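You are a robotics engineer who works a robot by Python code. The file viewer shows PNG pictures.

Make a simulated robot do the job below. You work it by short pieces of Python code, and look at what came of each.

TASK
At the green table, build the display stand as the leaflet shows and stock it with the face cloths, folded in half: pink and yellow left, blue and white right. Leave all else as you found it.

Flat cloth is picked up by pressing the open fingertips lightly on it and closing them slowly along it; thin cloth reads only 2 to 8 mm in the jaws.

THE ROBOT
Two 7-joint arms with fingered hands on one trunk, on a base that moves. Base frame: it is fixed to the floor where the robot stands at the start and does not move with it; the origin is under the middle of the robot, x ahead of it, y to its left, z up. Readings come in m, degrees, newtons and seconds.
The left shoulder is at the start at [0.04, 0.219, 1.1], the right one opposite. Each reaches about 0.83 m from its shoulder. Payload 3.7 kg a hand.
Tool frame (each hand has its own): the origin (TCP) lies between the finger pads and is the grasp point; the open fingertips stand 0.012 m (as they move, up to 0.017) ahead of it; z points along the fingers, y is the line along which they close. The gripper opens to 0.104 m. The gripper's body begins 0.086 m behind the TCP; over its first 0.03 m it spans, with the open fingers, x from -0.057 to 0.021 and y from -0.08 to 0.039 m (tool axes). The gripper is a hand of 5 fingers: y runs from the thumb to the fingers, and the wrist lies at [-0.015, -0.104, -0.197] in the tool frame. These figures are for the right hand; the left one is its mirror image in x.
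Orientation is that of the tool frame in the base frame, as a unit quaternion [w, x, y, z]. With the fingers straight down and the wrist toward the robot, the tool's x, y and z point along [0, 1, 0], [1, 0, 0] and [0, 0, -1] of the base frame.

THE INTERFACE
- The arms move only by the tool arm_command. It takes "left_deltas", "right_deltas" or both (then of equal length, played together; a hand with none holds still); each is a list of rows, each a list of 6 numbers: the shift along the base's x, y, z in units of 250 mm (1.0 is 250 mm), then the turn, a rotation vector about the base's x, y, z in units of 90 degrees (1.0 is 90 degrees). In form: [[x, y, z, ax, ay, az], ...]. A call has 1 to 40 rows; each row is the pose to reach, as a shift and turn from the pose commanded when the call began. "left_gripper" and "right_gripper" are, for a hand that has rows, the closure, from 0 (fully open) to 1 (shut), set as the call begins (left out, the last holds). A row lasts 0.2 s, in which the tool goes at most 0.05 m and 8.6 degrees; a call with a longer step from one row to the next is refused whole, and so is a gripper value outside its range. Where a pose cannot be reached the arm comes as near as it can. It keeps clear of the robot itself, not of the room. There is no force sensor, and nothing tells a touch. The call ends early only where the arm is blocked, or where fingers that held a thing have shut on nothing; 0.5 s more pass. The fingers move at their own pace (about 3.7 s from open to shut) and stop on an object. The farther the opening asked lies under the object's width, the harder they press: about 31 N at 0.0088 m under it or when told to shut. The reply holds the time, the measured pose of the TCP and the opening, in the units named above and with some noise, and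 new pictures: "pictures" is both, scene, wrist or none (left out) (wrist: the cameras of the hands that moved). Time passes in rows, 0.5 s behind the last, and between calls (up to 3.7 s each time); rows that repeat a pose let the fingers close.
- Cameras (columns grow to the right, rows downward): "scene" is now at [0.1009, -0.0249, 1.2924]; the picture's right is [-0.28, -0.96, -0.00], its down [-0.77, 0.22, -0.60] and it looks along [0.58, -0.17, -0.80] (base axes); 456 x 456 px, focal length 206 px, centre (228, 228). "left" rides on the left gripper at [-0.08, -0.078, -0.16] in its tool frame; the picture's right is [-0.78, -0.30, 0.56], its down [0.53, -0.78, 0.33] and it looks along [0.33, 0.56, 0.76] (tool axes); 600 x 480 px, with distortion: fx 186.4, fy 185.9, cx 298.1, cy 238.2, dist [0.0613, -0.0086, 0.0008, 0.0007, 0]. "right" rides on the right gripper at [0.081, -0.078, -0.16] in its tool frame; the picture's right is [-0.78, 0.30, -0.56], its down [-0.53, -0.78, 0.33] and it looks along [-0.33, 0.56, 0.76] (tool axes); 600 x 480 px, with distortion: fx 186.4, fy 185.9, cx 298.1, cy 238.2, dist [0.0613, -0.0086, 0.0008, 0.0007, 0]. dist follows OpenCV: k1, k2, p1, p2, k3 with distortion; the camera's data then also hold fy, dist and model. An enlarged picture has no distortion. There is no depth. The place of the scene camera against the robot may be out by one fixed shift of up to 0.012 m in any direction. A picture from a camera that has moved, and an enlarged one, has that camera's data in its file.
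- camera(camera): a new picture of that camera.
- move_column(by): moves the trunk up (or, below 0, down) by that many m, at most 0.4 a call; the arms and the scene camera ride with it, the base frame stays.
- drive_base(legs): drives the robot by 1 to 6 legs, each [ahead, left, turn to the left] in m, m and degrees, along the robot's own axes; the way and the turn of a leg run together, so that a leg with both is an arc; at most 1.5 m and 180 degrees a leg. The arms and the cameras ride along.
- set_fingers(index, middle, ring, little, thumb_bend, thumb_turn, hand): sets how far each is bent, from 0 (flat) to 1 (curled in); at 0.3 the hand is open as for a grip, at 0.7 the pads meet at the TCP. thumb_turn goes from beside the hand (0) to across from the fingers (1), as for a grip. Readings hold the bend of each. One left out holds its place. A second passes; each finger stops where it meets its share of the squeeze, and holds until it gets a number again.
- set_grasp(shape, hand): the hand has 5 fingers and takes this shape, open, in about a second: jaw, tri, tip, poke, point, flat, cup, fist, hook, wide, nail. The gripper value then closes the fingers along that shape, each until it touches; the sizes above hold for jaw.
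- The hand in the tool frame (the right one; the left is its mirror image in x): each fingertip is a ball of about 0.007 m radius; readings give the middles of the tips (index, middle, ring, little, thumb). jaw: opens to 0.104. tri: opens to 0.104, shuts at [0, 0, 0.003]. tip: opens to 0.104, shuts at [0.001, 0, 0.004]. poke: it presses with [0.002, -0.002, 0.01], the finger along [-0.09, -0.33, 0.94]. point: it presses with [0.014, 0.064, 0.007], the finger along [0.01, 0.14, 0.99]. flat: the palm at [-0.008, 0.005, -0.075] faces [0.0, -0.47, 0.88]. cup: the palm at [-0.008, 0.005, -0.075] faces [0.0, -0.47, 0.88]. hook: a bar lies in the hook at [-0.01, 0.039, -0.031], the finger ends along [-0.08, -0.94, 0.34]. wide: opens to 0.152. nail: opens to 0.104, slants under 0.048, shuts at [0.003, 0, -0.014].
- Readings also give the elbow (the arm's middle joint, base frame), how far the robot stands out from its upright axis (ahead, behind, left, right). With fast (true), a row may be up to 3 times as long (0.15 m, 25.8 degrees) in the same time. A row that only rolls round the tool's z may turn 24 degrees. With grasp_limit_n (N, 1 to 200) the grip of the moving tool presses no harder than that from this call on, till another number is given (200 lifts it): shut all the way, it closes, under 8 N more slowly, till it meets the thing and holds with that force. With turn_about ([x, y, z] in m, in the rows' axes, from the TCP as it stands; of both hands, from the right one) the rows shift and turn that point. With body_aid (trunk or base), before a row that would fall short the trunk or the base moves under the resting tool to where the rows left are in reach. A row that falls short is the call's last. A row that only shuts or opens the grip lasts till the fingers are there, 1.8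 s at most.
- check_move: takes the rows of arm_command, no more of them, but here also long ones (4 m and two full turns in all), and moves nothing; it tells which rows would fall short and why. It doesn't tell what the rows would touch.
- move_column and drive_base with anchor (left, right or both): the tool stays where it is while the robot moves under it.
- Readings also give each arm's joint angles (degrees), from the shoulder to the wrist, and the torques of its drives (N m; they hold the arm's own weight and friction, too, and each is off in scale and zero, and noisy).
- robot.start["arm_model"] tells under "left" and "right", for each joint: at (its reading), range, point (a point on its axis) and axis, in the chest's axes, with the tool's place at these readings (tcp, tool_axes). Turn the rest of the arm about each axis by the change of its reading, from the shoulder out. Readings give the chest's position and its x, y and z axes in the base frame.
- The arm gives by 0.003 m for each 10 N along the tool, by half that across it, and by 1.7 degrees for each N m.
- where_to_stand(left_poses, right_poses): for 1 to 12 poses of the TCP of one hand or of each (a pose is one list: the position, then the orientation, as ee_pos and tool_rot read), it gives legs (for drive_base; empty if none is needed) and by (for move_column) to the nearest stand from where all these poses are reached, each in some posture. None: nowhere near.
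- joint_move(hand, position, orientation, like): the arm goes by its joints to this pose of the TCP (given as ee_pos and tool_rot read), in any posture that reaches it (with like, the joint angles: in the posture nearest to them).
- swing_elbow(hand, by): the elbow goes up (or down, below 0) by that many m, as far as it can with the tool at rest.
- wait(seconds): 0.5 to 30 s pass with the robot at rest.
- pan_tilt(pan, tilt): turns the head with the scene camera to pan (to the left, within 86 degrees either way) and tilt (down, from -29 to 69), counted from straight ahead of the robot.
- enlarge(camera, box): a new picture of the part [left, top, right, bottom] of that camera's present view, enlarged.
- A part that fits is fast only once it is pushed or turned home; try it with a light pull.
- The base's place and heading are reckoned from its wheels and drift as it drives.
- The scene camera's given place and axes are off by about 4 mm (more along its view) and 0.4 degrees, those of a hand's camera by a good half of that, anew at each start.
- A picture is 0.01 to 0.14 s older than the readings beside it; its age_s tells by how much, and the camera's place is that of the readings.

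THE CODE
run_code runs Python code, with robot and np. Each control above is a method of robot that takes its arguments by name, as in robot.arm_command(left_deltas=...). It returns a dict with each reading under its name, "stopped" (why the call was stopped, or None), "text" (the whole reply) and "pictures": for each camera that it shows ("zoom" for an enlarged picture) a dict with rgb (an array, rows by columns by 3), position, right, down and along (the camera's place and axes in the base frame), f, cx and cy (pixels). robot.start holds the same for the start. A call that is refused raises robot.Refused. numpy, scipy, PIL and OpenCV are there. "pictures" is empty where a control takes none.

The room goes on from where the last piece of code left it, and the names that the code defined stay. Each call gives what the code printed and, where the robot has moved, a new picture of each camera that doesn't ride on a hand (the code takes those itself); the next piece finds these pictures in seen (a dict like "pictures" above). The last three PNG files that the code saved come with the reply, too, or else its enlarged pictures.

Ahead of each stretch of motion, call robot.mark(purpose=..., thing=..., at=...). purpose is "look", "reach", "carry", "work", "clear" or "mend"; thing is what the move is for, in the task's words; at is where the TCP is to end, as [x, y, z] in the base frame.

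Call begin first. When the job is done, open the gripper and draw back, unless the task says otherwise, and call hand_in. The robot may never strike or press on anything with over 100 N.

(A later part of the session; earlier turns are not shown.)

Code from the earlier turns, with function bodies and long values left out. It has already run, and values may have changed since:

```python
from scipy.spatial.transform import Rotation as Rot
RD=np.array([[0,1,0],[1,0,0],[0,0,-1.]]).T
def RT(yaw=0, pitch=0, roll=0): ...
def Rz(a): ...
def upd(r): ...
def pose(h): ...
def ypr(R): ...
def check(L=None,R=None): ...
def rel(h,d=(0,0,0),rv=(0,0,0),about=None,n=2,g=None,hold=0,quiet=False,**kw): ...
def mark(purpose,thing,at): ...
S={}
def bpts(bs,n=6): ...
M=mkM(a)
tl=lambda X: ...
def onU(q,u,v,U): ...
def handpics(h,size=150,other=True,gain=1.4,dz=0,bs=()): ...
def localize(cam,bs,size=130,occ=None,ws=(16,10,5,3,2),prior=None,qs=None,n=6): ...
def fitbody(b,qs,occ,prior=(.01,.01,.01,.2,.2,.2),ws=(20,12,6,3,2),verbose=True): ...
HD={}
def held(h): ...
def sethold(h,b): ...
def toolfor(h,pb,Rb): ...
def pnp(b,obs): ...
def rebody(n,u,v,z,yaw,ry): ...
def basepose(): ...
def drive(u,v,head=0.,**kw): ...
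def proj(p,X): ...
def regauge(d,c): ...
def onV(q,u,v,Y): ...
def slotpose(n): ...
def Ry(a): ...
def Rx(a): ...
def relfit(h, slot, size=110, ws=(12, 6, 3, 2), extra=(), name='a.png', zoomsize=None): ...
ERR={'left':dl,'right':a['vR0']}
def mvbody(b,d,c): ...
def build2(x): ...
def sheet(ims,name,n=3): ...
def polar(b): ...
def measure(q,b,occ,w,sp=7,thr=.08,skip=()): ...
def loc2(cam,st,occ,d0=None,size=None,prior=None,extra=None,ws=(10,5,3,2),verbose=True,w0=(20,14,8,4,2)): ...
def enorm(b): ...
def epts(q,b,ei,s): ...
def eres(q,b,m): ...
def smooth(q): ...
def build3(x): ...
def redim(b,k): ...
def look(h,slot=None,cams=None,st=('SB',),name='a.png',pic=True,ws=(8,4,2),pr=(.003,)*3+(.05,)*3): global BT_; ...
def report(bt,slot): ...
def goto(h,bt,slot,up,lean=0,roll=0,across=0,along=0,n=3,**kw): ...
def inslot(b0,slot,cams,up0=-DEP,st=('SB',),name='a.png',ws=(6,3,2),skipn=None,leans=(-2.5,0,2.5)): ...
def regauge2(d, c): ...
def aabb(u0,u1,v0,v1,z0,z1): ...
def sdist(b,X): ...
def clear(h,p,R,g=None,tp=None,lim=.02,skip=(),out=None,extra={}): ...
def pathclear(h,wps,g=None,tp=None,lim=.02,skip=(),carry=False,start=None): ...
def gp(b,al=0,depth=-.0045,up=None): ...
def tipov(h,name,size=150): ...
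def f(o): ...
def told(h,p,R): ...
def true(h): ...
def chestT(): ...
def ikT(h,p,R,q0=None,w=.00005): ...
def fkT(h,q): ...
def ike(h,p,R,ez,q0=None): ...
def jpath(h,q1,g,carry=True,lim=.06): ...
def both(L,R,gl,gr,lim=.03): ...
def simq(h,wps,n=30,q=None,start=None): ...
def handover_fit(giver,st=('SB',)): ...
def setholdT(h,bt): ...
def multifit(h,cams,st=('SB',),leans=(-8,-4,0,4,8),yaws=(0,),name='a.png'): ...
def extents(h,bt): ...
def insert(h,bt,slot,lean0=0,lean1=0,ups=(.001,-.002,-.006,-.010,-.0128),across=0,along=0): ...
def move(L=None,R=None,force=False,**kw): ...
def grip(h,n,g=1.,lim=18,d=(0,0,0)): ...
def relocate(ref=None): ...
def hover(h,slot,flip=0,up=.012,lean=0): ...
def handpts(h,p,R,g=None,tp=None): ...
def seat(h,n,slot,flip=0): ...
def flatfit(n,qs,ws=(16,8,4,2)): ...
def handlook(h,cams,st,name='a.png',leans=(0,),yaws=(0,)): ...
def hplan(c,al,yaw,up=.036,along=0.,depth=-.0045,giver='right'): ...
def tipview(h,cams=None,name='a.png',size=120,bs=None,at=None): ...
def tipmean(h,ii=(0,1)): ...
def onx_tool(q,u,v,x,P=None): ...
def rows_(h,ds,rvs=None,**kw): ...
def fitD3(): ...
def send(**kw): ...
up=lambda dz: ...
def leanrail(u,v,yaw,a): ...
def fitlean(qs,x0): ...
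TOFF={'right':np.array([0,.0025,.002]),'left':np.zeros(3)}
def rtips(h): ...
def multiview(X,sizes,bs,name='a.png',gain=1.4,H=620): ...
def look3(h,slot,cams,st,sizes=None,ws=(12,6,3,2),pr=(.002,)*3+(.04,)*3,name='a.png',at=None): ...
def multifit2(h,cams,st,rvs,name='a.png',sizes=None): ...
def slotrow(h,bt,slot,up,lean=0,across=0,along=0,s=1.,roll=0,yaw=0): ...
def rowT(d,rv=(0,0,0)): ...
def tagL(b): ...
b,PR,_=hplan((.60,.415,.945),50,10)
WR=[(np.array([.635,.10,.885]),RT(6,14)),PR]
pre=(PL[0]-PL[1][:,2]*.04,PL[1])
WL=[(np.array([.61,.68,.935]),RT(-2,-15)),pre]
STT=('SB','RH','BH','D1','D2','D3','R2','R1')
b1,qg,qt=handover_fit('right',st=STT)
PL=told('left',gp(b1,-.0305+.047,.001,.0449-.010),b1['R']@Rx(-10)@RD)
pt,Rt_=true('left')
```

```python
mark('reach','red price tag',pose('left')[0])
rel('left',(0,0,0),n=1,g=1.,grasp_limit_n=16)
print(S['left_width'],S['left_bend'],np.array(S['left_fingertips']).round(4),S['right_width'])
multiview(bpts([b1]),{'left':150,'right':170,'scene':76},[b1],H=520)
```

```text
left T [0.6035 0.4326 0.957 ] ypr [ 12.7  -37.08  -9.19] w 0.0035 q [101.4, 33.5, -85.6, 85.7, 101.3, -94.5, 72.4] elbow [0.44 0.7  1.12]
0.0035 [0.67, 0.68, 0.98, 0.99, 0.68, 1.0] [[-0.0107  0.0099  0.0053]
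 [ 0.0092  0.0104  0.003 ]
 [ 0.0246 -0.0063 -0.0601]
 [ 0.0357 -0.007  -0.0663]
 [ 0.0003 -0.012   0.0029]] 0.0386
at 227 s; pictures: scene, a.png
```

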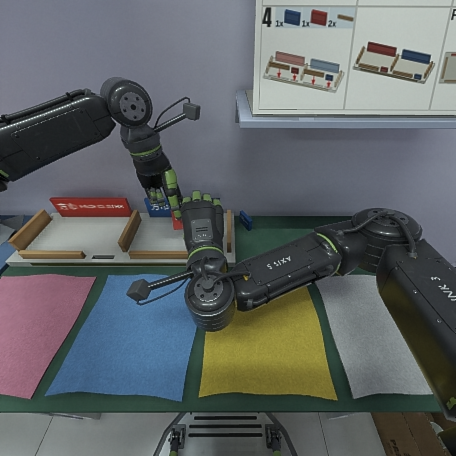

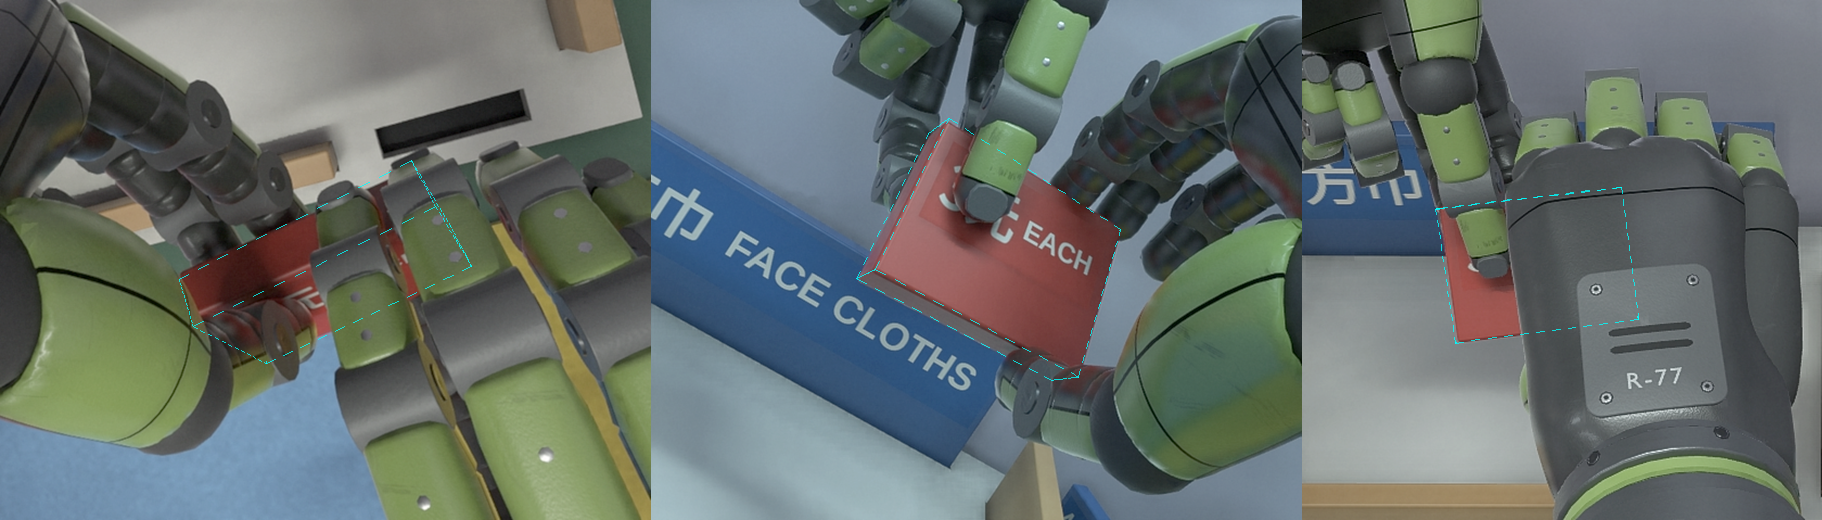

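```python
HD['left']=dict(HD['right']); setholdT('left',b1); HD.pop('right')
pr,Rr=pose('right')
mark('clear','red price tag',pr-Rr[:,2]*.04-Rr[:,0]*.025)
rel('right',(0,0,0),n=1,g=.48,quiet=True)
rows_('right',[-Rr[:,2]*.012-Rr[:,0]*.003,-Rr[:,2]*.03-Rr[:,0]*.013,-Rr[:,2]*.04-Rr[:,0]*.028])
mark('reach','blue price tag',pose('right')[0])
r=upd(robot.set_grasp(shape='tri',hand='right')); print(np.array(S['right_fingertips']).round(4))
btL=multifit2('left',['left','right','scene'],STT,[(0,0,0),(4,0,0),(-4,0,0)],sizes={'left':150,'right':170,'scene':76})
print(Rot.from_matrix(RD@HD['left']['R']).as_euler('ZYX',degrees=True).round(2))
TRI=lambda g:np.array([[.008,.055-.048*g,.004],[-.009,.059-.052*g,.004],[-.025,-.007,-.055],[-.036,-.008,-.062],[0,-.059+.051*g,.003]])
b=M['BT']; Rb=b['R']@Rz(180); print(ypr(Rb@RD))
for pt_ in(0,6):
  for ro in(0,-6):
    Rg=Rb@RD@Rot.from_euler('x',-pt_,degrees=True).as_matrix()@Rot.from_euler('y',ro,degrees=True).as_matrix(); pg=b['p']+[0,0,.0449-.009]
    print(pt_,ro,clear('right',pg+Rg@TOFF['right'],Rg,tp=TRI(.72),skip=('BT',),lim=.03))
```

```text
right T [0.5669 0.3603 0.9763] ypr [ 7.34 51.93  3.26] w 0.0541 q [83.0, 15.9, -94.9, 134.0, -8.5, -108.2, 92.5] elbow [0.47 0.04 1.02]
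[[ 0.009   0.0563  0.0033]
 [-0.0078  0.0586  0.004 ]
 [-0.0258 -0.0074 -0.0522]
 [-0.0373 -0.0093 -0.0573]
 [ 0.0006 -0.0586  0.0025]]
score 342 666 in hand [-9.1 -2.8 37.5] [[-0.01, 0.98, -0.19], [1.0, 0.02, 0.04], [0.04, -0.19, -0.98]]
[-0.85  2.39 10.79]
[-60.9625   0.0227   0.0282]
0 0 {'SB': (14.7, 'th'), 'D1': (6.2, 'th'), 'table': (22.6, 'f1'), 'wall': (-3.2, 'cam')}
0 -6 {'SB': (14.8, 'th'), 'D1': (4.3, 'th'), 'table': (21.8, 'f0'), 'wall': (-17.9, 'cam')}
6 0 {'SB': (13.2, 'th'), 'D1': (1.6, 'th'), 'table': (21.1, 'th'), 'wall': (5.0, 'cam')}
6 -6 {'SB': (13.1, 'th'), 'D1': (-0.3, 'th'), 'table': (21.1, 'th'), 'wall': (-10.2, 'cam')}
at 230 s; pictures: scene, a.png
```

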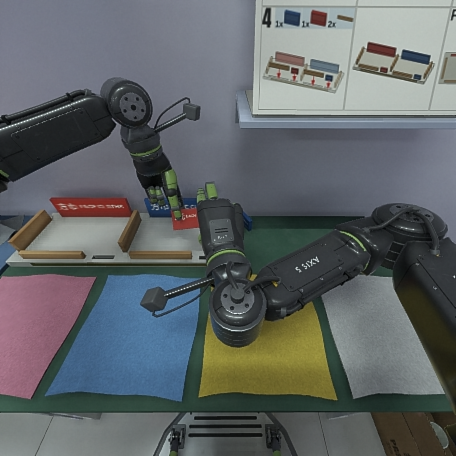

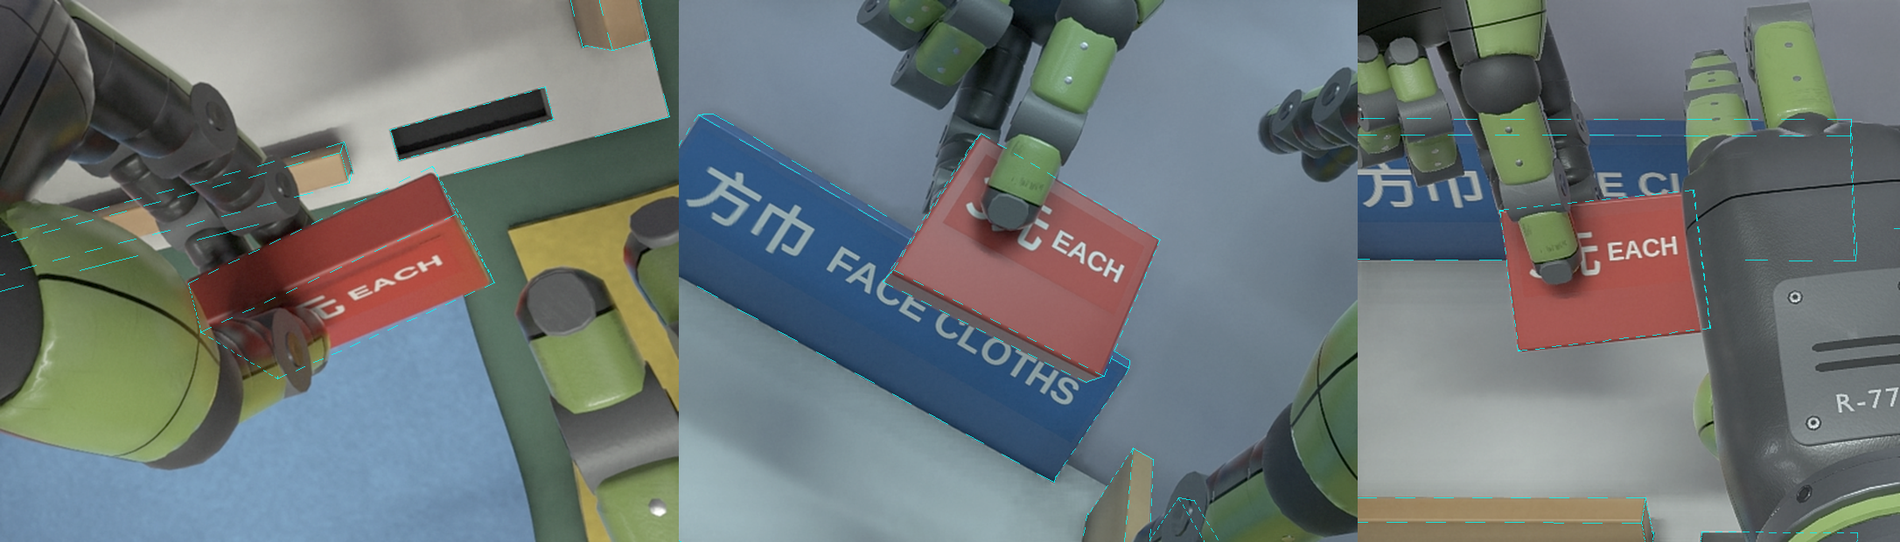

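```python
for yw in(-55,-50,-45):
  for ro in(0,6,10):
    for al in(0,-.006):
        Rg=RT(yw,0,ro); pg=b['p']+[0,0,.0449-.009]+Rb[:,1]*al
        print(yw,ro,al,clear('right',pg+Rg@TOFF['right'],Rg,tp=TRI(.72),skip=('table',),lim=.03))
```

```text
-55 0 0 {'BT': (5.5, 'th'), 'SB': (15.7, 'th'), 'D1': (8.0, 'th'), 'wall': (8.6, 'cam')}
-55 0 -0.006 {'BT': (5.5, 'th'), 'SB': (18.2, 'th'), 'D1': (10.7, 'th'), 'wall': (13.8, 'cam')}
-55 6 0 {'BT': (5.5, 'th'), 'SB': (15.6, 'th'), 'D1': (10.0, 'th'), 'wall': (20.4, 'f0')}
-55 6 -0.006 {'BT': (5.5, 'th'), 'SB': (18.2, 'th'), 'D1': (12.7, 'th'), 'wall': (25.6, 'f0')}
-55 10 0 {'BT': (5.6, 'th'), 'SB': (15.6, 'th'), 'D1': (11.3, 'th'), 'wall': (22.1, 'f0')}
-55 10 -0.006 {'BT': (5.6, 'th'), 'SB': (18.1, 'th'), 'D1': (14.1, 'th'), 'wall': (27.3, 'f0')}
-50 0 0 {'BT': (5.2, 'th'), 'SB': (16.7, 'th'), 'D1': (9.8, 'th'), 'wall': (15.5, 'f0')}
-50 0 -0.006 {'BT': (5.2, 'th'), 'SB': (19.2, 'th'), 'D1': (12.5, 'th'), 'wall': (20.8, 'f0')}
-50 6 0 {'BT': (5.3, 'th'), 'SB': (16.6, 'th'), 'D1': (12.1, 'th'), 'wall': (17.9, 'f0')}
-50 6 -0.006 {'BT': (5.3, 'th'), 'SB': (19.2, 'th'), 'D1': (14.8, 'th'), 'wall': (23.2, 'f0')}
-50 10 0 {'BT': (5.4, 'th'), 'SB': (16.6, 'th'), 'D1': (13.6, 'th'), 'wall': (19.6, 'f0')}
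-50 10 -0.006 {'BT': (5.4, 'th'), 'SB': (19.2, 'th'), 'D1': (16.3, 'th'), 'wall': (24.8, 'f0')}
-45 0 0 {'BT': (4.8, 'th'), 'SB': (17.9, 'th'), 'D1': (11.8, 'th'), 'wall': (13.5, 'f0')}
-45 0 -0.006 {'BT': (4.8, 'th'), 'SB': (20.4, 'th'), 'D1': (14.5, 'th'), 'wall': (18.8, 'f0')}
-45 6 0 {'BT': (4.9, 'th'), 'SB': (17.8, 'th'), 'D1': (14.4, 'th'), 'wall': (15.7, 'f0')}
-45 6 -0.006 {'BT': (4.9, 'th'), 'SB': (20.4, 'th'), 'D1': (17.1, 'th'), 'wall': (21.0, 'f0')}
-45 10 0 {'BT': (5.0, 'th'), 'SB': (17.7, 'th'), 'D1': (16.0, 'th'), 'wall': (17.2, 'f0')}
-45 10 -0.006 {'BT': (5.0, 'th'), 'SB': (20.3, 'th'), 'D1': (18.8, 'th'), 'wall': (22.5, 'f0')}
at 230 s; pictures: none, as the robot has not moved
```

```python
Rg=RT(-55,0,6); pg=b['p']+[0,0,.0449-.009]-Rb[:,1]*.003-Rg[:,1]*.001
ERR['left']=np.array([.0015,.006,-.004,-.002,.001,.005]); ERR['right']=np.array([.005,0,-.006,-.008,0,.01])
HL=hover('left','Tl',0,.014); print(HL[0].round(3),ypr(HL[1]))
pr,Rr=pose('right'); pl,Rl=pose('left')
WR=[(np.array([.62,.30,.935]),RT(-8,30)),(np.array([.70,.27,.88]),RT(-40,8,4)),told('right',pg+[-.004,-.002,.036],Rg)]
WL=[(pl+[0,.07,-.005],RT(8,-28,-9)),(HL[0]+[0,-.015,.06],RT(2,-3,-10)),HL]
q_,_=simq('right',WR+[told('right',pg,Rg)]); simq('left',WL); pathclear('right',WR,tp=TRI(.6),lim=.025); pathclear('left',WL,tp=S['left_fingertips'],carry=True,lim=.03); both(WL,WR,None,None)
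check(WL,WR+[told('right',pg,Rg)])
```

```text
[0.605 0.684 0.847] [  0.9728   2.2493 -10.7187]
right end q [  72.    4.  -68.   61.   27. -103.  102.] elbow [0.47 0.11 0.97] min elbow z 0.97
left end q [ 86.  83. -91. 112.  73. -48.  40.] elbow [0.23 0.86 1.05] min elbow z 1.05
clearance mm {'shelf': (22.7, 'wristbig', 0.78), 'D1': (19.7, 'th', 1.0), 'BT': (22.2, 'f0', 1.0)}
clearance mm {'part-D3': (20.0, '', 0.92), 'part-R1': (20.5, '', 1.0), 'part-SB': (13.9, '', 1.0), 'R1': (28.0, 'f1', 1.0)}
{'hands': (48.7, 'th/f0', 0.0), 'right-part': (44.4, 'f0', 0.0)}
every row is in reach
left fingertips at the last pose, as now bent (base frame): [[0.769, 0.483, 0.844], [0.775, 0.5, 0.841], [0.765, 0.532, 0.906], [0.768, 0.545, 0.908], [0.751, 0.498, 0.843]]
right fingertips at the last pose, as now bent (base frame): [[0.816, -0.006, 0.811], [0.8, -0.014, 0.809], [0.757, 0.041, 0.864], [0.746, 0.04, 0.867], [0.771, 0.101, 0.812]]
at 230 s; pictures: scene
```

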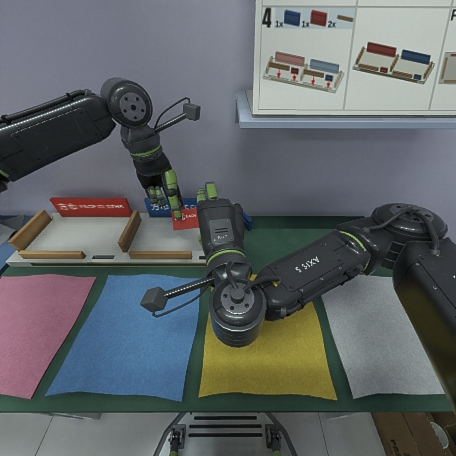

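```python
mark('carry','red price tag',HL[0])
move(L=WL,R=WR,gr=.70,nmin=14)
btL=multifit('left',['left','scene'],st=STT,leans=(-4,0,4),yaws=(0,),name='a.png'); report(btL,'Tl')
d,qh=loc2('right',[M[k] for k in('BT','SB','D1','BH')],list(M.values()))
print((true('right')[0]-pg).round(4),ypr(true('right')[1]),np.array(S['right_fingertips']).round(4))
tipview('right',size=170,at=pose('right')[0]+[.0,0.0,-.025],name='b.png')
```

```text
left T [0.6045 0.6846 0.8461] ypr [  0.9    2.14 -10.6 ] w 0.0037 q [85.5, 83.1, -89.8, 112.2, 72.9, -48.2, 39.8] elbow [0.23 0.86 1.06]
right T [0.7487 0.2558 0.8492] ypr [-55.67  -0.34   5.75] w 0.0309 q [80.8, 6.0, -75.9, 63.6, 38.6, -103.9, 105.8] elbow [0.48 0.09 1.01]
score 227 297 in hand [-8.2 -2.9 34.8] [-1.61  1.89 12.26]
part vs slot mm (across,along,up) [-0.18  1.07 13.13] yaw,lean,roll [-0.61 -1.1   1.77] | ends across [0.13, -0.49] up [14.1, 12.2]
edge fit: n 939 median px 0.2 inl 0.88
right true-told mm [ 9.5 -0.2 -3.6] deg [-0.68 -0.31  0.95] sig [0.04 0.06 0.2 ]
[ 0.0004 -0.0025  0.0379] [-54.7255   0.3853   5.6124] [[ 0.0086  0.0218  0.0048]
 [-0.0076  0.0226  0.004 ]
 [-0.0254 -0.0065 -0.0551]
 [-0.0369 -0.0085 -0.0616]
 [-0.0003 -0.0229  0.0031]]
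tips [[0.7782, 0.243, 0.8418], [0.7654, 0.233, 0.841], [0.7292, 0.2435, 0.8979], [0.7182, 0.2382, 0.9032], [0.745, 0.2743, 0.8423]]
at 233 s; pictures: scene, a.png, b.png
```

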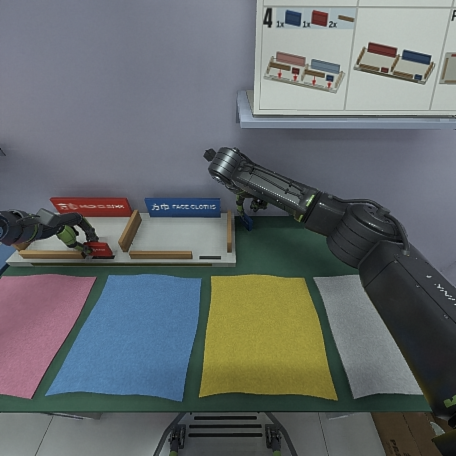

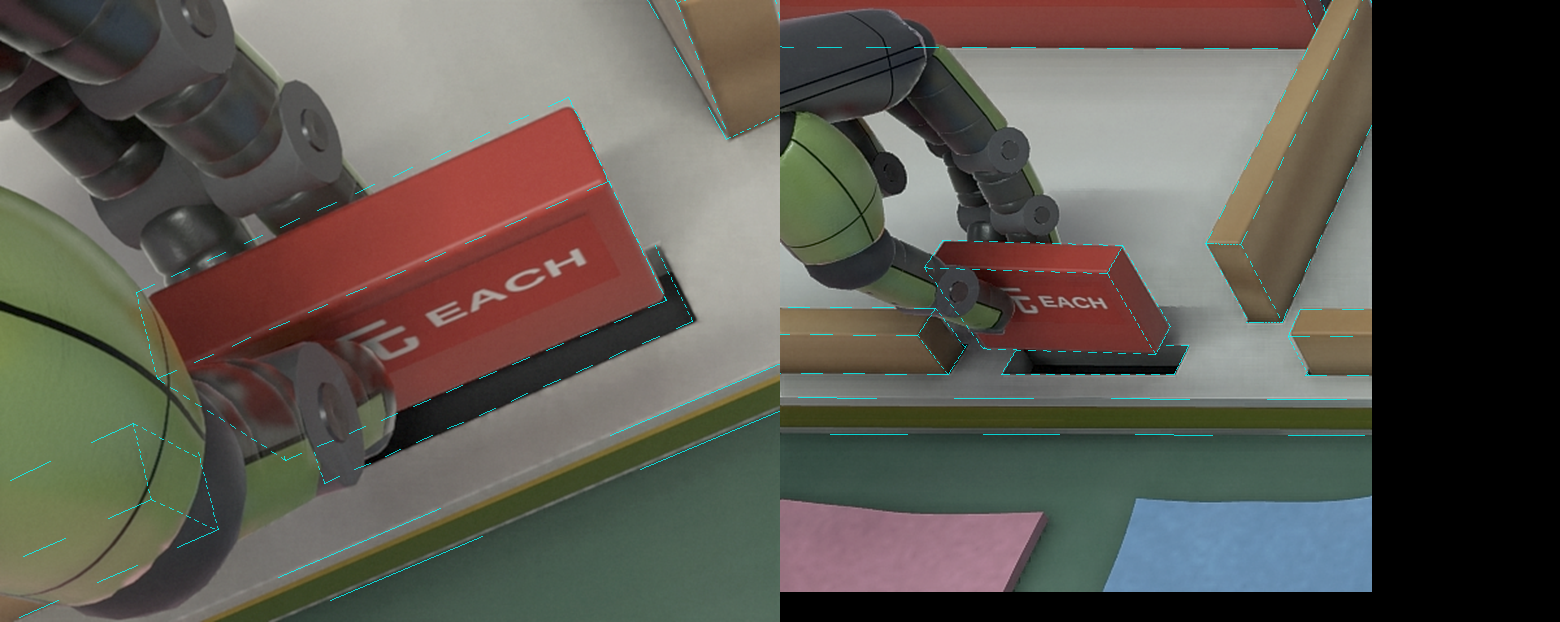

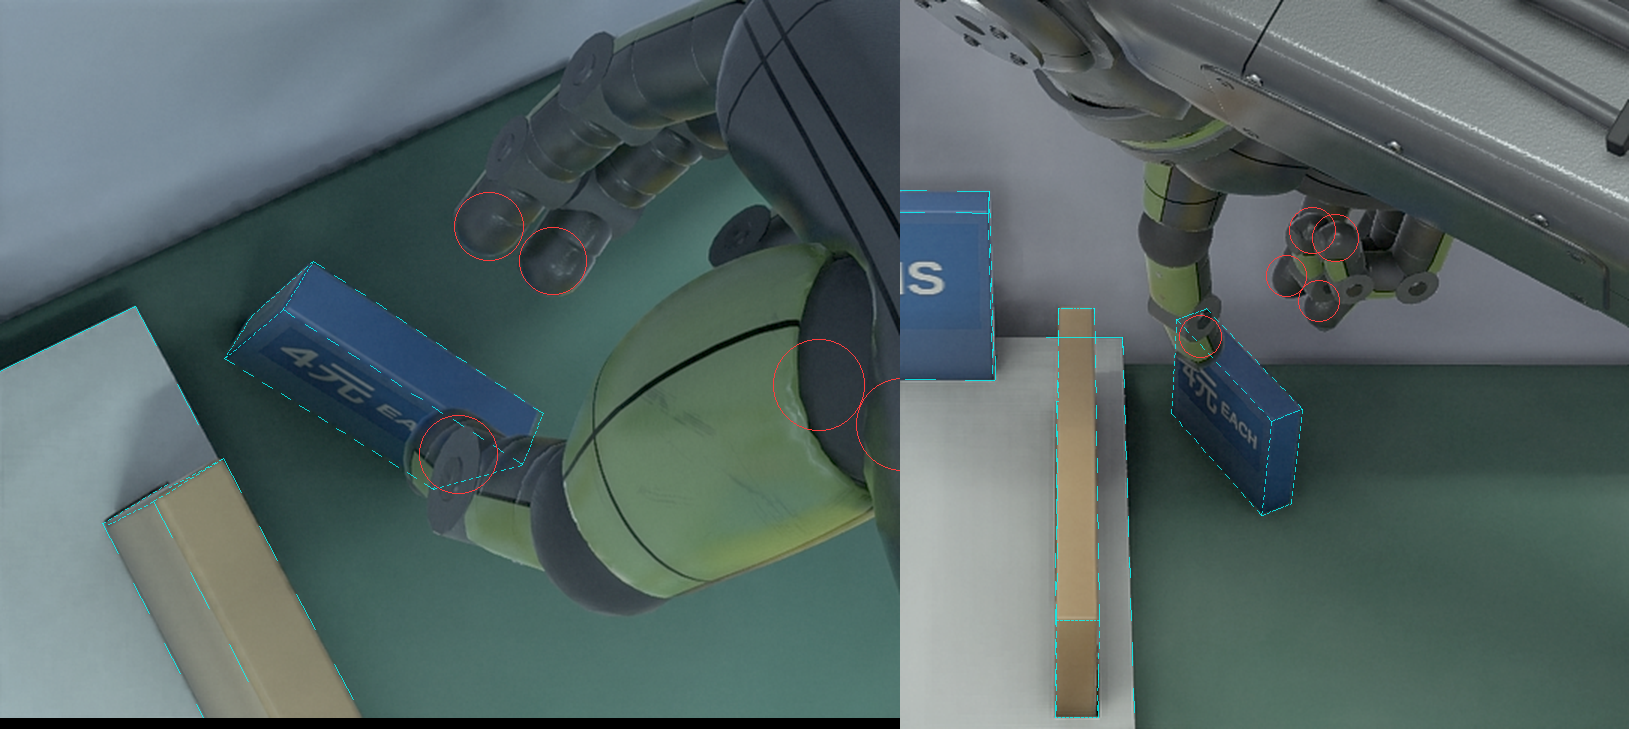

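```python
d=pg-true('right')[0]
mark('reach','blue price tag',pose('right')[0]+d)
send(left_deltas=[slotrow('left',btL,'Tl',.0055,along=-.0015,roll=-3,s=s) for s in(.2,.5,.8,1)],right_deltas=[rowT(d*s) for s in([.5,.5,.15],[1,1,.45],[1,1,.8],[1,1,1])])
btL=look3('left','Tl',['left','scene'],STT,sizes={'left':120,'scene':50},ws=(16,8,4,2))
dd,qh=loc2('right',[M[k] for k in('BT','SB','D1','BH')],list(M.values()))
b=M['BT']; print(((rtips('right')-b['p'])@Rb*1e3).round(1)[[0,1,4]])
tipview('right',size=130,name='b.png')
```

```text
left T [0.6051 0.6844 0.8374] ypr [  1.35   1.09 -14.93] w 0.0037 q [84.0, 83.4, -90.2, 109.6, 78.3, -44.5, 37.1] elbow [0.22 0.86 1.05]
right T [0.7477 0.2586 0.8119] ypr [-55.79  -0.24   5.73] w 0.0309 q [77.1, 5.4, -77.0, 62.6, 36.2, -101.1, 107.4] elbow [0.47 0.1  0.99]
left 117 0.12; scene 125 0.23; in hand [-7.9 -2.7 34.7] [-1.3   1.75 12.3 ] sig [0.13 0.08 0.23]
part vs slot mm (across,along,up) [ 0.21 -1.21  5.06] yaw,lean,roll [ 0.09 -0.22 -2.56] | ends across [0.17, 0.25] up [3.7, 6.4]
edge fit: n 858 median px 0.26 inl 0.91
right true-told mm [ 9.9 -0.4 -4.4] deg [-0.71 -0.38  0.85] sig [0.04 0.05 0.17]
[[ 22.    8.5  30. ]
 [ 24.5  -7.5  29.2]
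 [-21.5  -5.2  30.4]]
tips [[0.7775, 0.2456, 0.8038], [0.7647, 0.2356, 0.803], [0.7284, 0.2464, 0.8598], [0.7173, 0.2411, 0.8651], [0.7444, 0.277, 0.8042]]
at 234 s; pictures: scene, a.png, b.png
```

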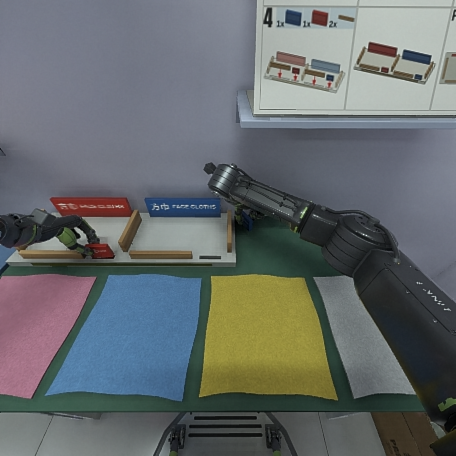

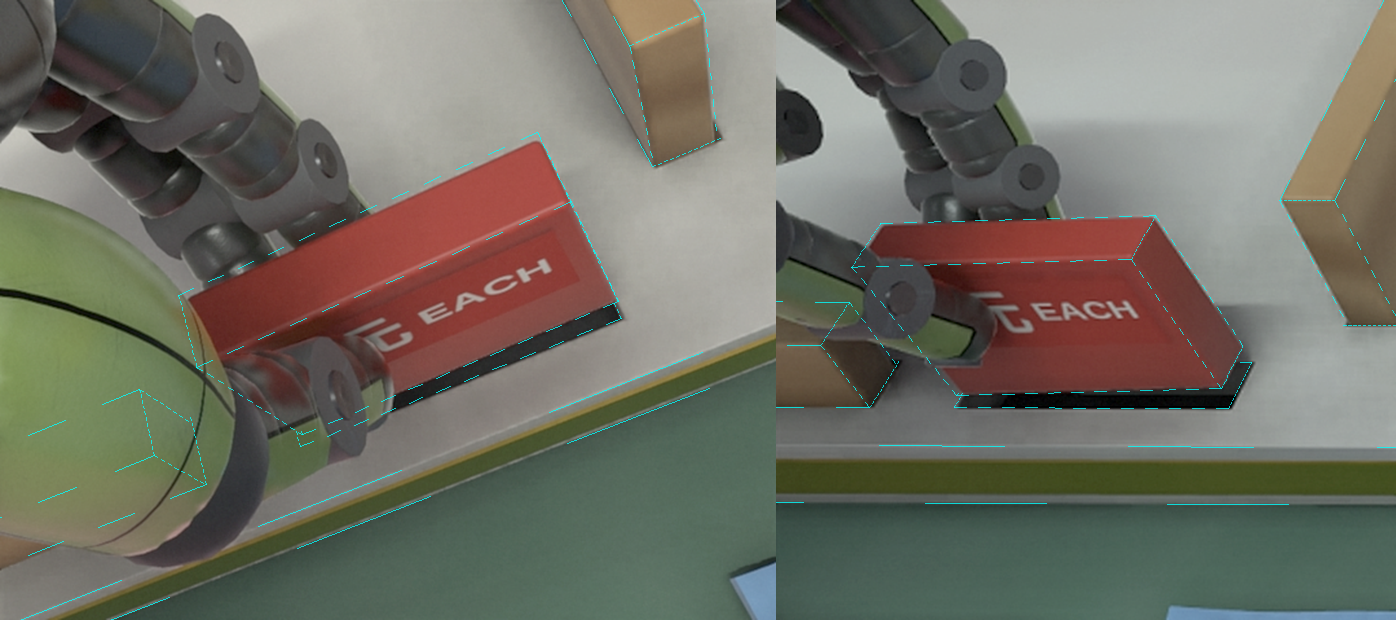

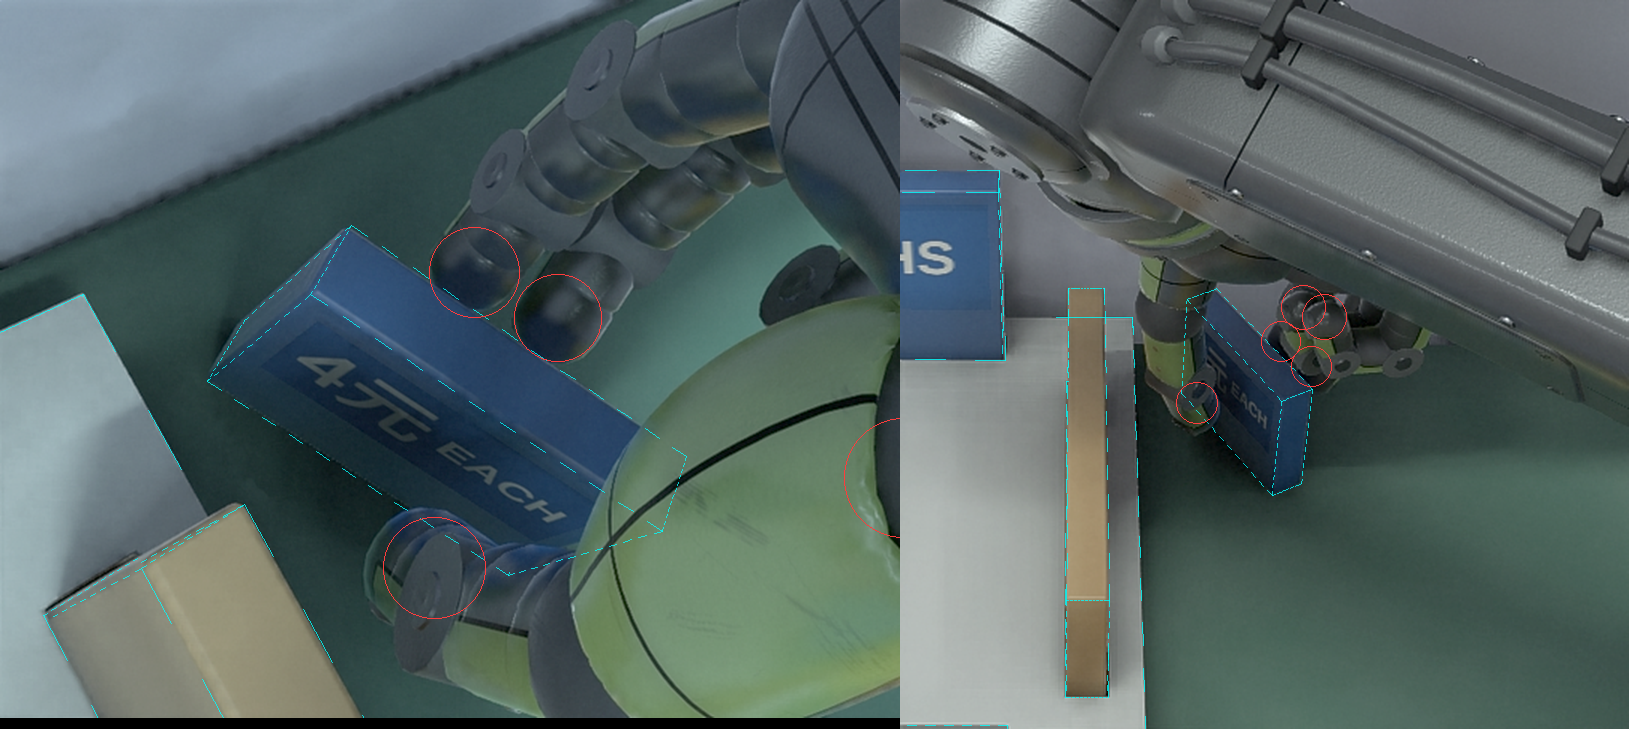

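```python
mark('work','red price tag',slotpose('Tl')[0]+[0,.015,.024])
p0=pose('left')[0].copy()
TAGIN=((.003,-.0012,-3),(.0005,-.001,-3),(-.0003,.0005,-3),(-.001,.0012,-2.5),(-.003,.001,-1.5),(-.006,.0006,-.5),(-.009,.0002,0),(-.0118,0,0))
send(left_deltas=[slotrow('left',btL,'Tl',u_,along=a_,roll=r_) for u_,a_,r_ in TAGIN],right_deltas=[[0.]*6]*8,right_gripper=1.,grasp_limit_n=16)
print((pose('left')[0]-p0).round(4),np.array(S['right_fingertips']).round(4))
bL=inslot(HD['left'],'Tl',['left','scene'],st=STT,name='a.png',up0=-.010)
b=M.pop('BT'); b=dict(b,R=b['R']@Rz(180)); setholdT('right',b)
btR=multifit('right',['right','scene'],st=('SB','D1','BH'),leans=(0,),yaws=(3,7),name='b.png')
```

```text
left T [0.6047 0.6848 0.8222] ypr [  1.57   0.77 -12.67] w 0.0034 q [82.5, 82.4, -90.9, 110.1, 73.5, -44.4, 40.0] elbow [0.23 0.86 1.05]
right T [0.748  0.2587 0.8118] ypr [-55.79  -0.24   5.73] w 0.0067 q [77.1, 5.3, -77.0, 62.4, 36.3, -101.0, 107.3] elbow [0.47 0.1  0.99]
[-0.0004  0.0004 -0.0152] [[ 0.0084  0.0103  0.0044]
 [-0.01    0.008   0.0041]
 [-0.0245 -0.0078 -0.0624]
 [-0.0355 -0.0076 -0.0682]
 [-0.0003 -0.0117  0.003 ]]
part vs slot mm (across,along,up) [ -0.06  -0.13 -10.07] yaw,lean,roll [-0.   -1.43  0.46] | ends across [-0.07, -0.06] up [-9.8, -10.3]
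score 88 of 128 sig up mm 0.38
score 122 138 in hand [-0.8 -1.  36.4] [-2.54  2.92 -6.16]
at 237 s; pictures: scene, a.png, b.png
```

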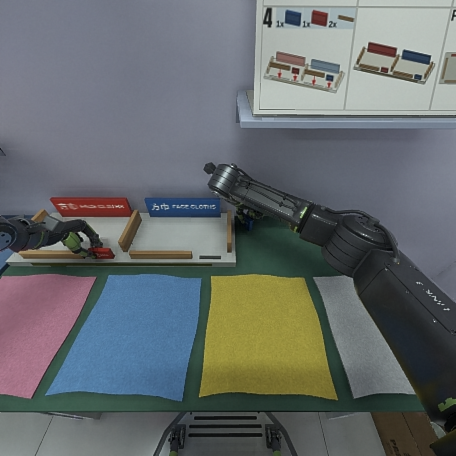

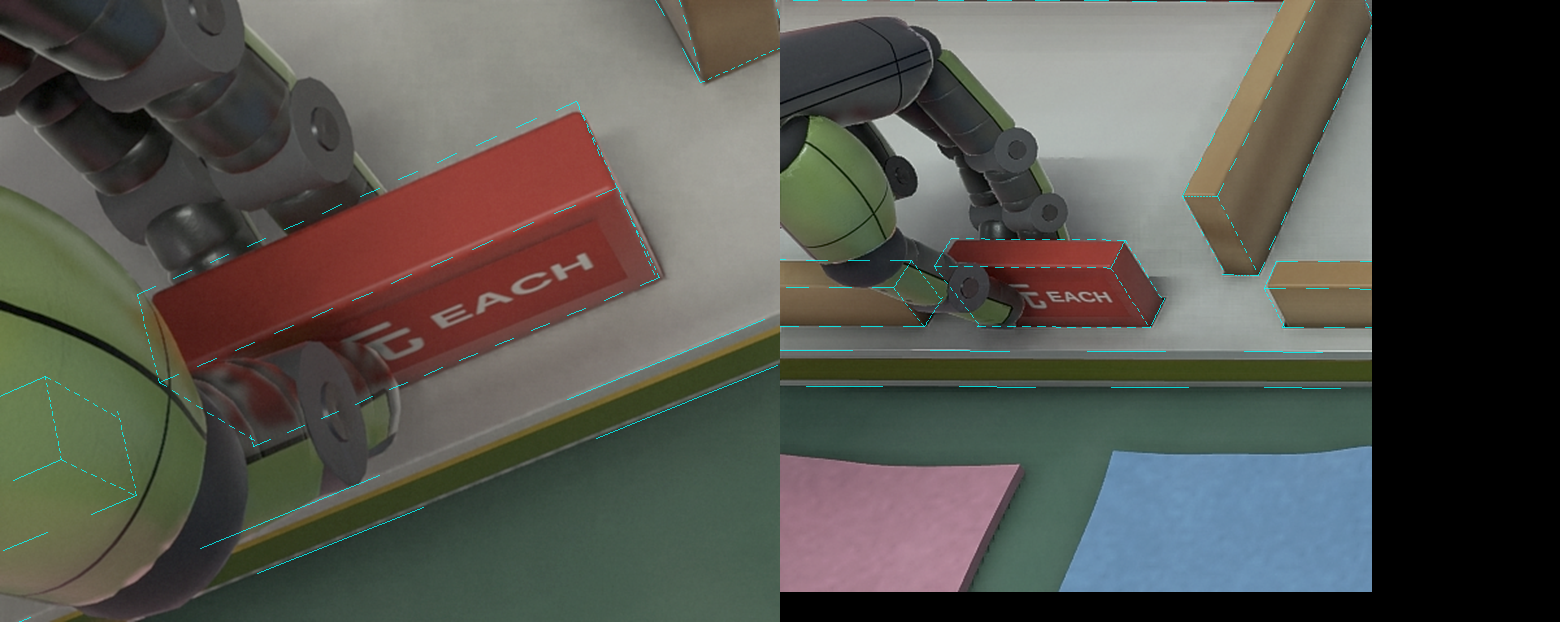

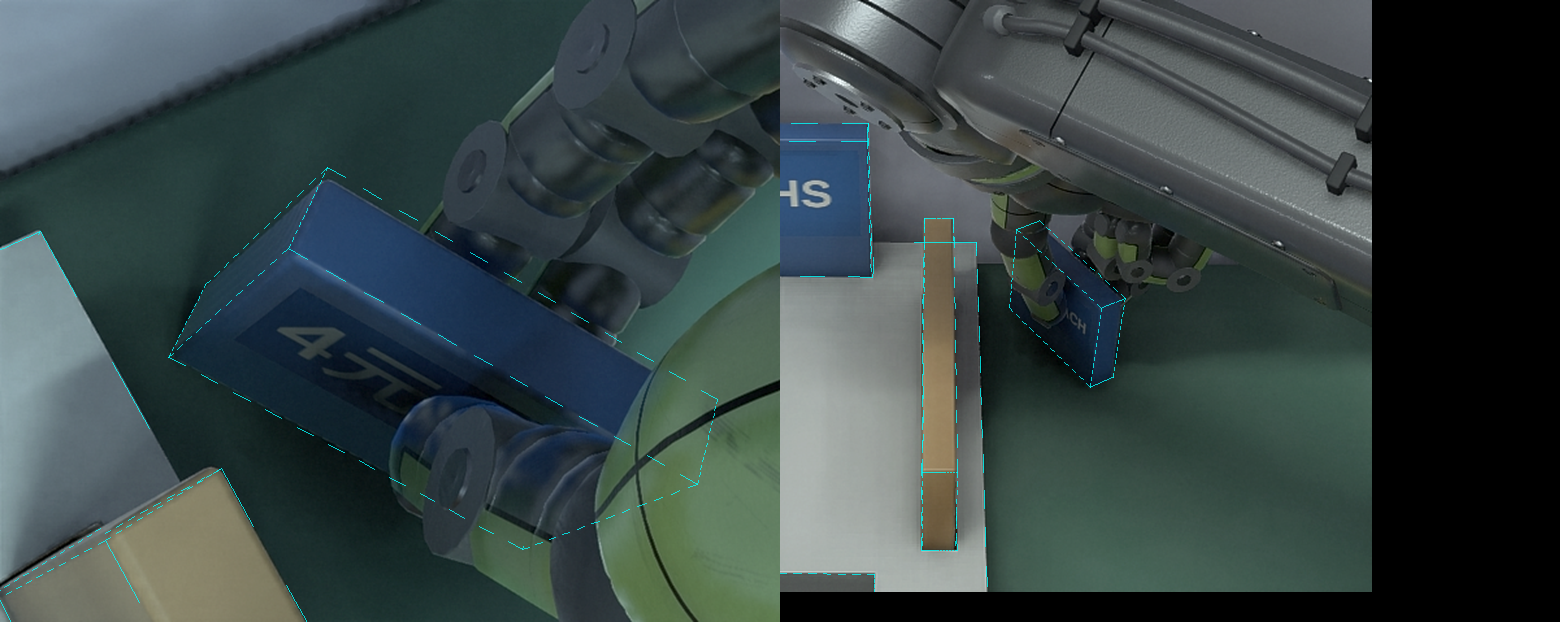

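```python
mark('clear','red price tag',pose('left')[0]+[0,0,.05])
rel('left',(0,0,0),n=1,g=.72,quiet=True); seat('left','RT','Tl')
pr,Rr=pose('right'); pl,Rl=pose('left')
ERR['right']=np.array([.004,.002,-.005,-.01,-.008,.012])
HR=hover('right','Tr',0,.014); print(HR[0].round(3),ypr(HR[1]))
WR=[(pr+[-.004,-.003,.025],Rr),(np.array([.675,.255,.862]),RT(-32,5,6)),(np.array([.598,.30,.872]),RT(-4,5,6)),(HR[0]+[-.003,-.004,.012],HR[1]),HR]
WL=[(pl+[0,.003,.03],Rl),(pl+[-.01,.02,.07],RT(0,0,-4))]
simq('right',WR); pathclear('right',WR,tp=S['right_fingertips'],carry=True,lim=.025); pathclear('left',WL,tp=S['left_fingertips'],lim=.02); both(WL,WR,None,None)
mark('carry','blue price tag',HR[0])
move(L=WL,R=WR)
STT=('SB','RH','BH','D1','D2','D3','R2','R1','RT')
btR=multifit('right',['right','scene'],st=STT,leans=(-4,0,4),yaws=(0,),name='b.png'); report(btR,'Tr')
b_=inslot(M['RT'],'Tl',['left','scene'],st=STT[:-1],skipn='RT',name='a.png')
```

```text
[0.6   0.365 0.849] [1.4747 2.7343 6.6212]
right end q [ 77.  17. -80. 109.  40. -91.  87.] elbow [0.47 0.04 0.99] min elbow z 0.99
clearance mm {'SB': (19.9, 'th', 0.0), 'D1': (11.6, 'th', 0.0), 'table': (22.6, 'f1', 0.0), 'part-SB': (12.5, '', 0.0), 'part-table': (-1.7, '', 0.0), 'part-D1': (-3.7, '', 0.69), 'part-R2': (20.1, '', 1.0)}
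clearance mm {'SB': (6.5, 'f1', 0.0), 'RT': (7.7, 'th', 0.0)}
{'hands': (163.4, 'cam/cam', 1.0), 'left-part': (294.2, 'f0', 1.0)}
left T [0.5955 0.7043 0.8917] ypr [-0.06  0.15 -3.99] w 0.0317 q [89.8, 83.2, -84.1, 112.5, 75.5, -61.5, 34.5] elbow [0.23 0.86 1.06]
right T [0.6001 0.3647 0.8487] ypr [1.49 2.48 6.93] w 0.0069 q [77.1, 17.0, -80.1, 109.0, 40.8, -90.6, 86.8] elbow [0.47 0.03 0.99]
score 113 174 in hand [-2.   0.6 37.8] [-3.35  1.56 -6.48]
part vs slot mm (across,along,up) [ 1.58 -1.02 11.81] yaw,lean,roll [-0.91 -1.28 -0.03] | ends across [2.06, 1.09] up [11.8, 11.8]
part vs slot mm (across,along,up) [ -0.18  -0.01 -10.51] yaw,lean,roll [ 0.   -1.35  1.43] | ends across [-0.2, -0.16] up [-9.7, -11.3]
score 135 of 202 sig up mm 0.3
at 241 s; pictures: scene, b.png, a.png
```

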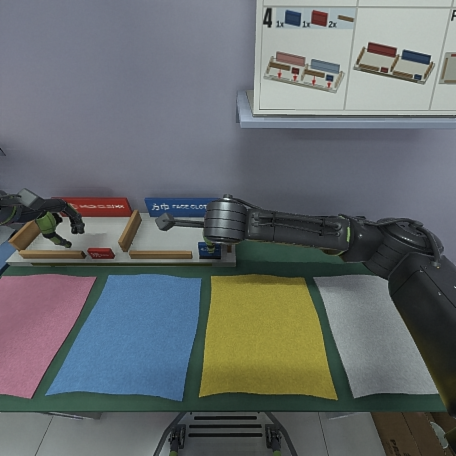

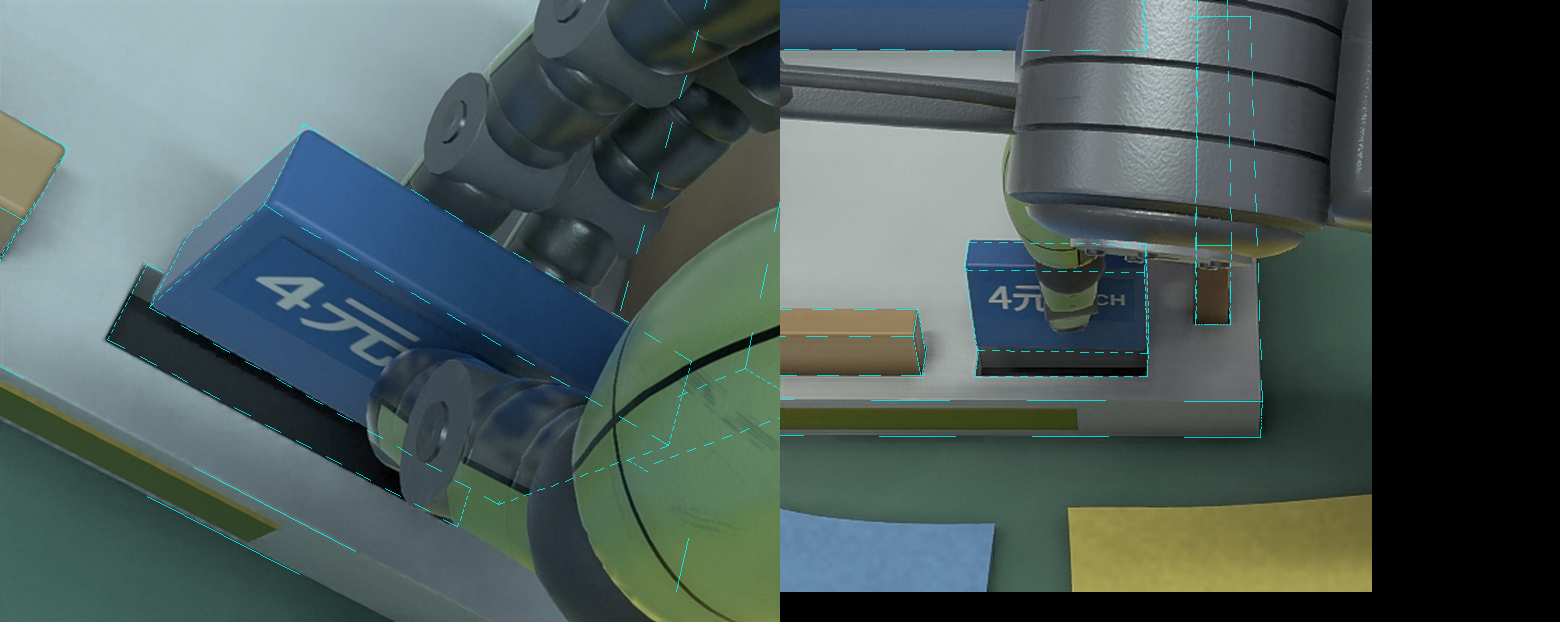

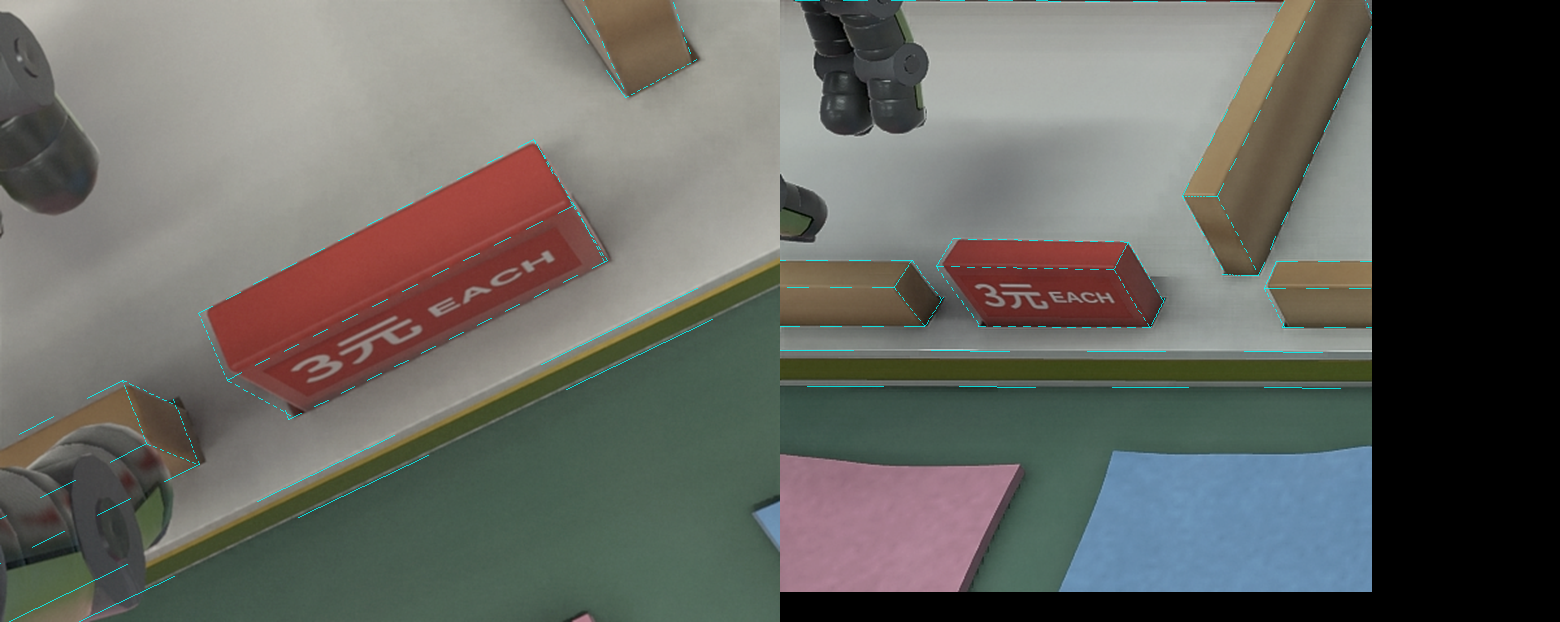

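```python
mark('carry','blue price tag',slotpose('Tr')[0]+[0,0,.042])
send(right_deltas=[slotrow('right',btR,'Tr',.005,along=-.0012,roll=-3,s=s) for s in(.35,.75,1)])
btR=look3('right','Tr',['right','scene'],STT,sizes={'right':120,'scene':50},ws=(16,8,4,2))
```

```text
right T [0.5993 0.3666 0.8421] ypr [2.5  1.34 3.91] w 0.0069 q [77.6, 15.3, -81.1, 106.9, 41.8, -91.8, 84.8] elbow [0.47 0.04 1.  ]
right 74 0.09; scene 27 0.27; in hand [-0.5 -0.1 35.6] [-2.86  1.7  -5.86] sig [0.32 0.16 0.59]
part vs slot mm (across,along,up) [-0.58  0.64  7.28] yaw,lean,roll [ 0.43 -0.25 -2.53] | ends across [-0.81, -0.36] up [5.9, 8.6]
at 242 s; pictures: scene, a.png
```

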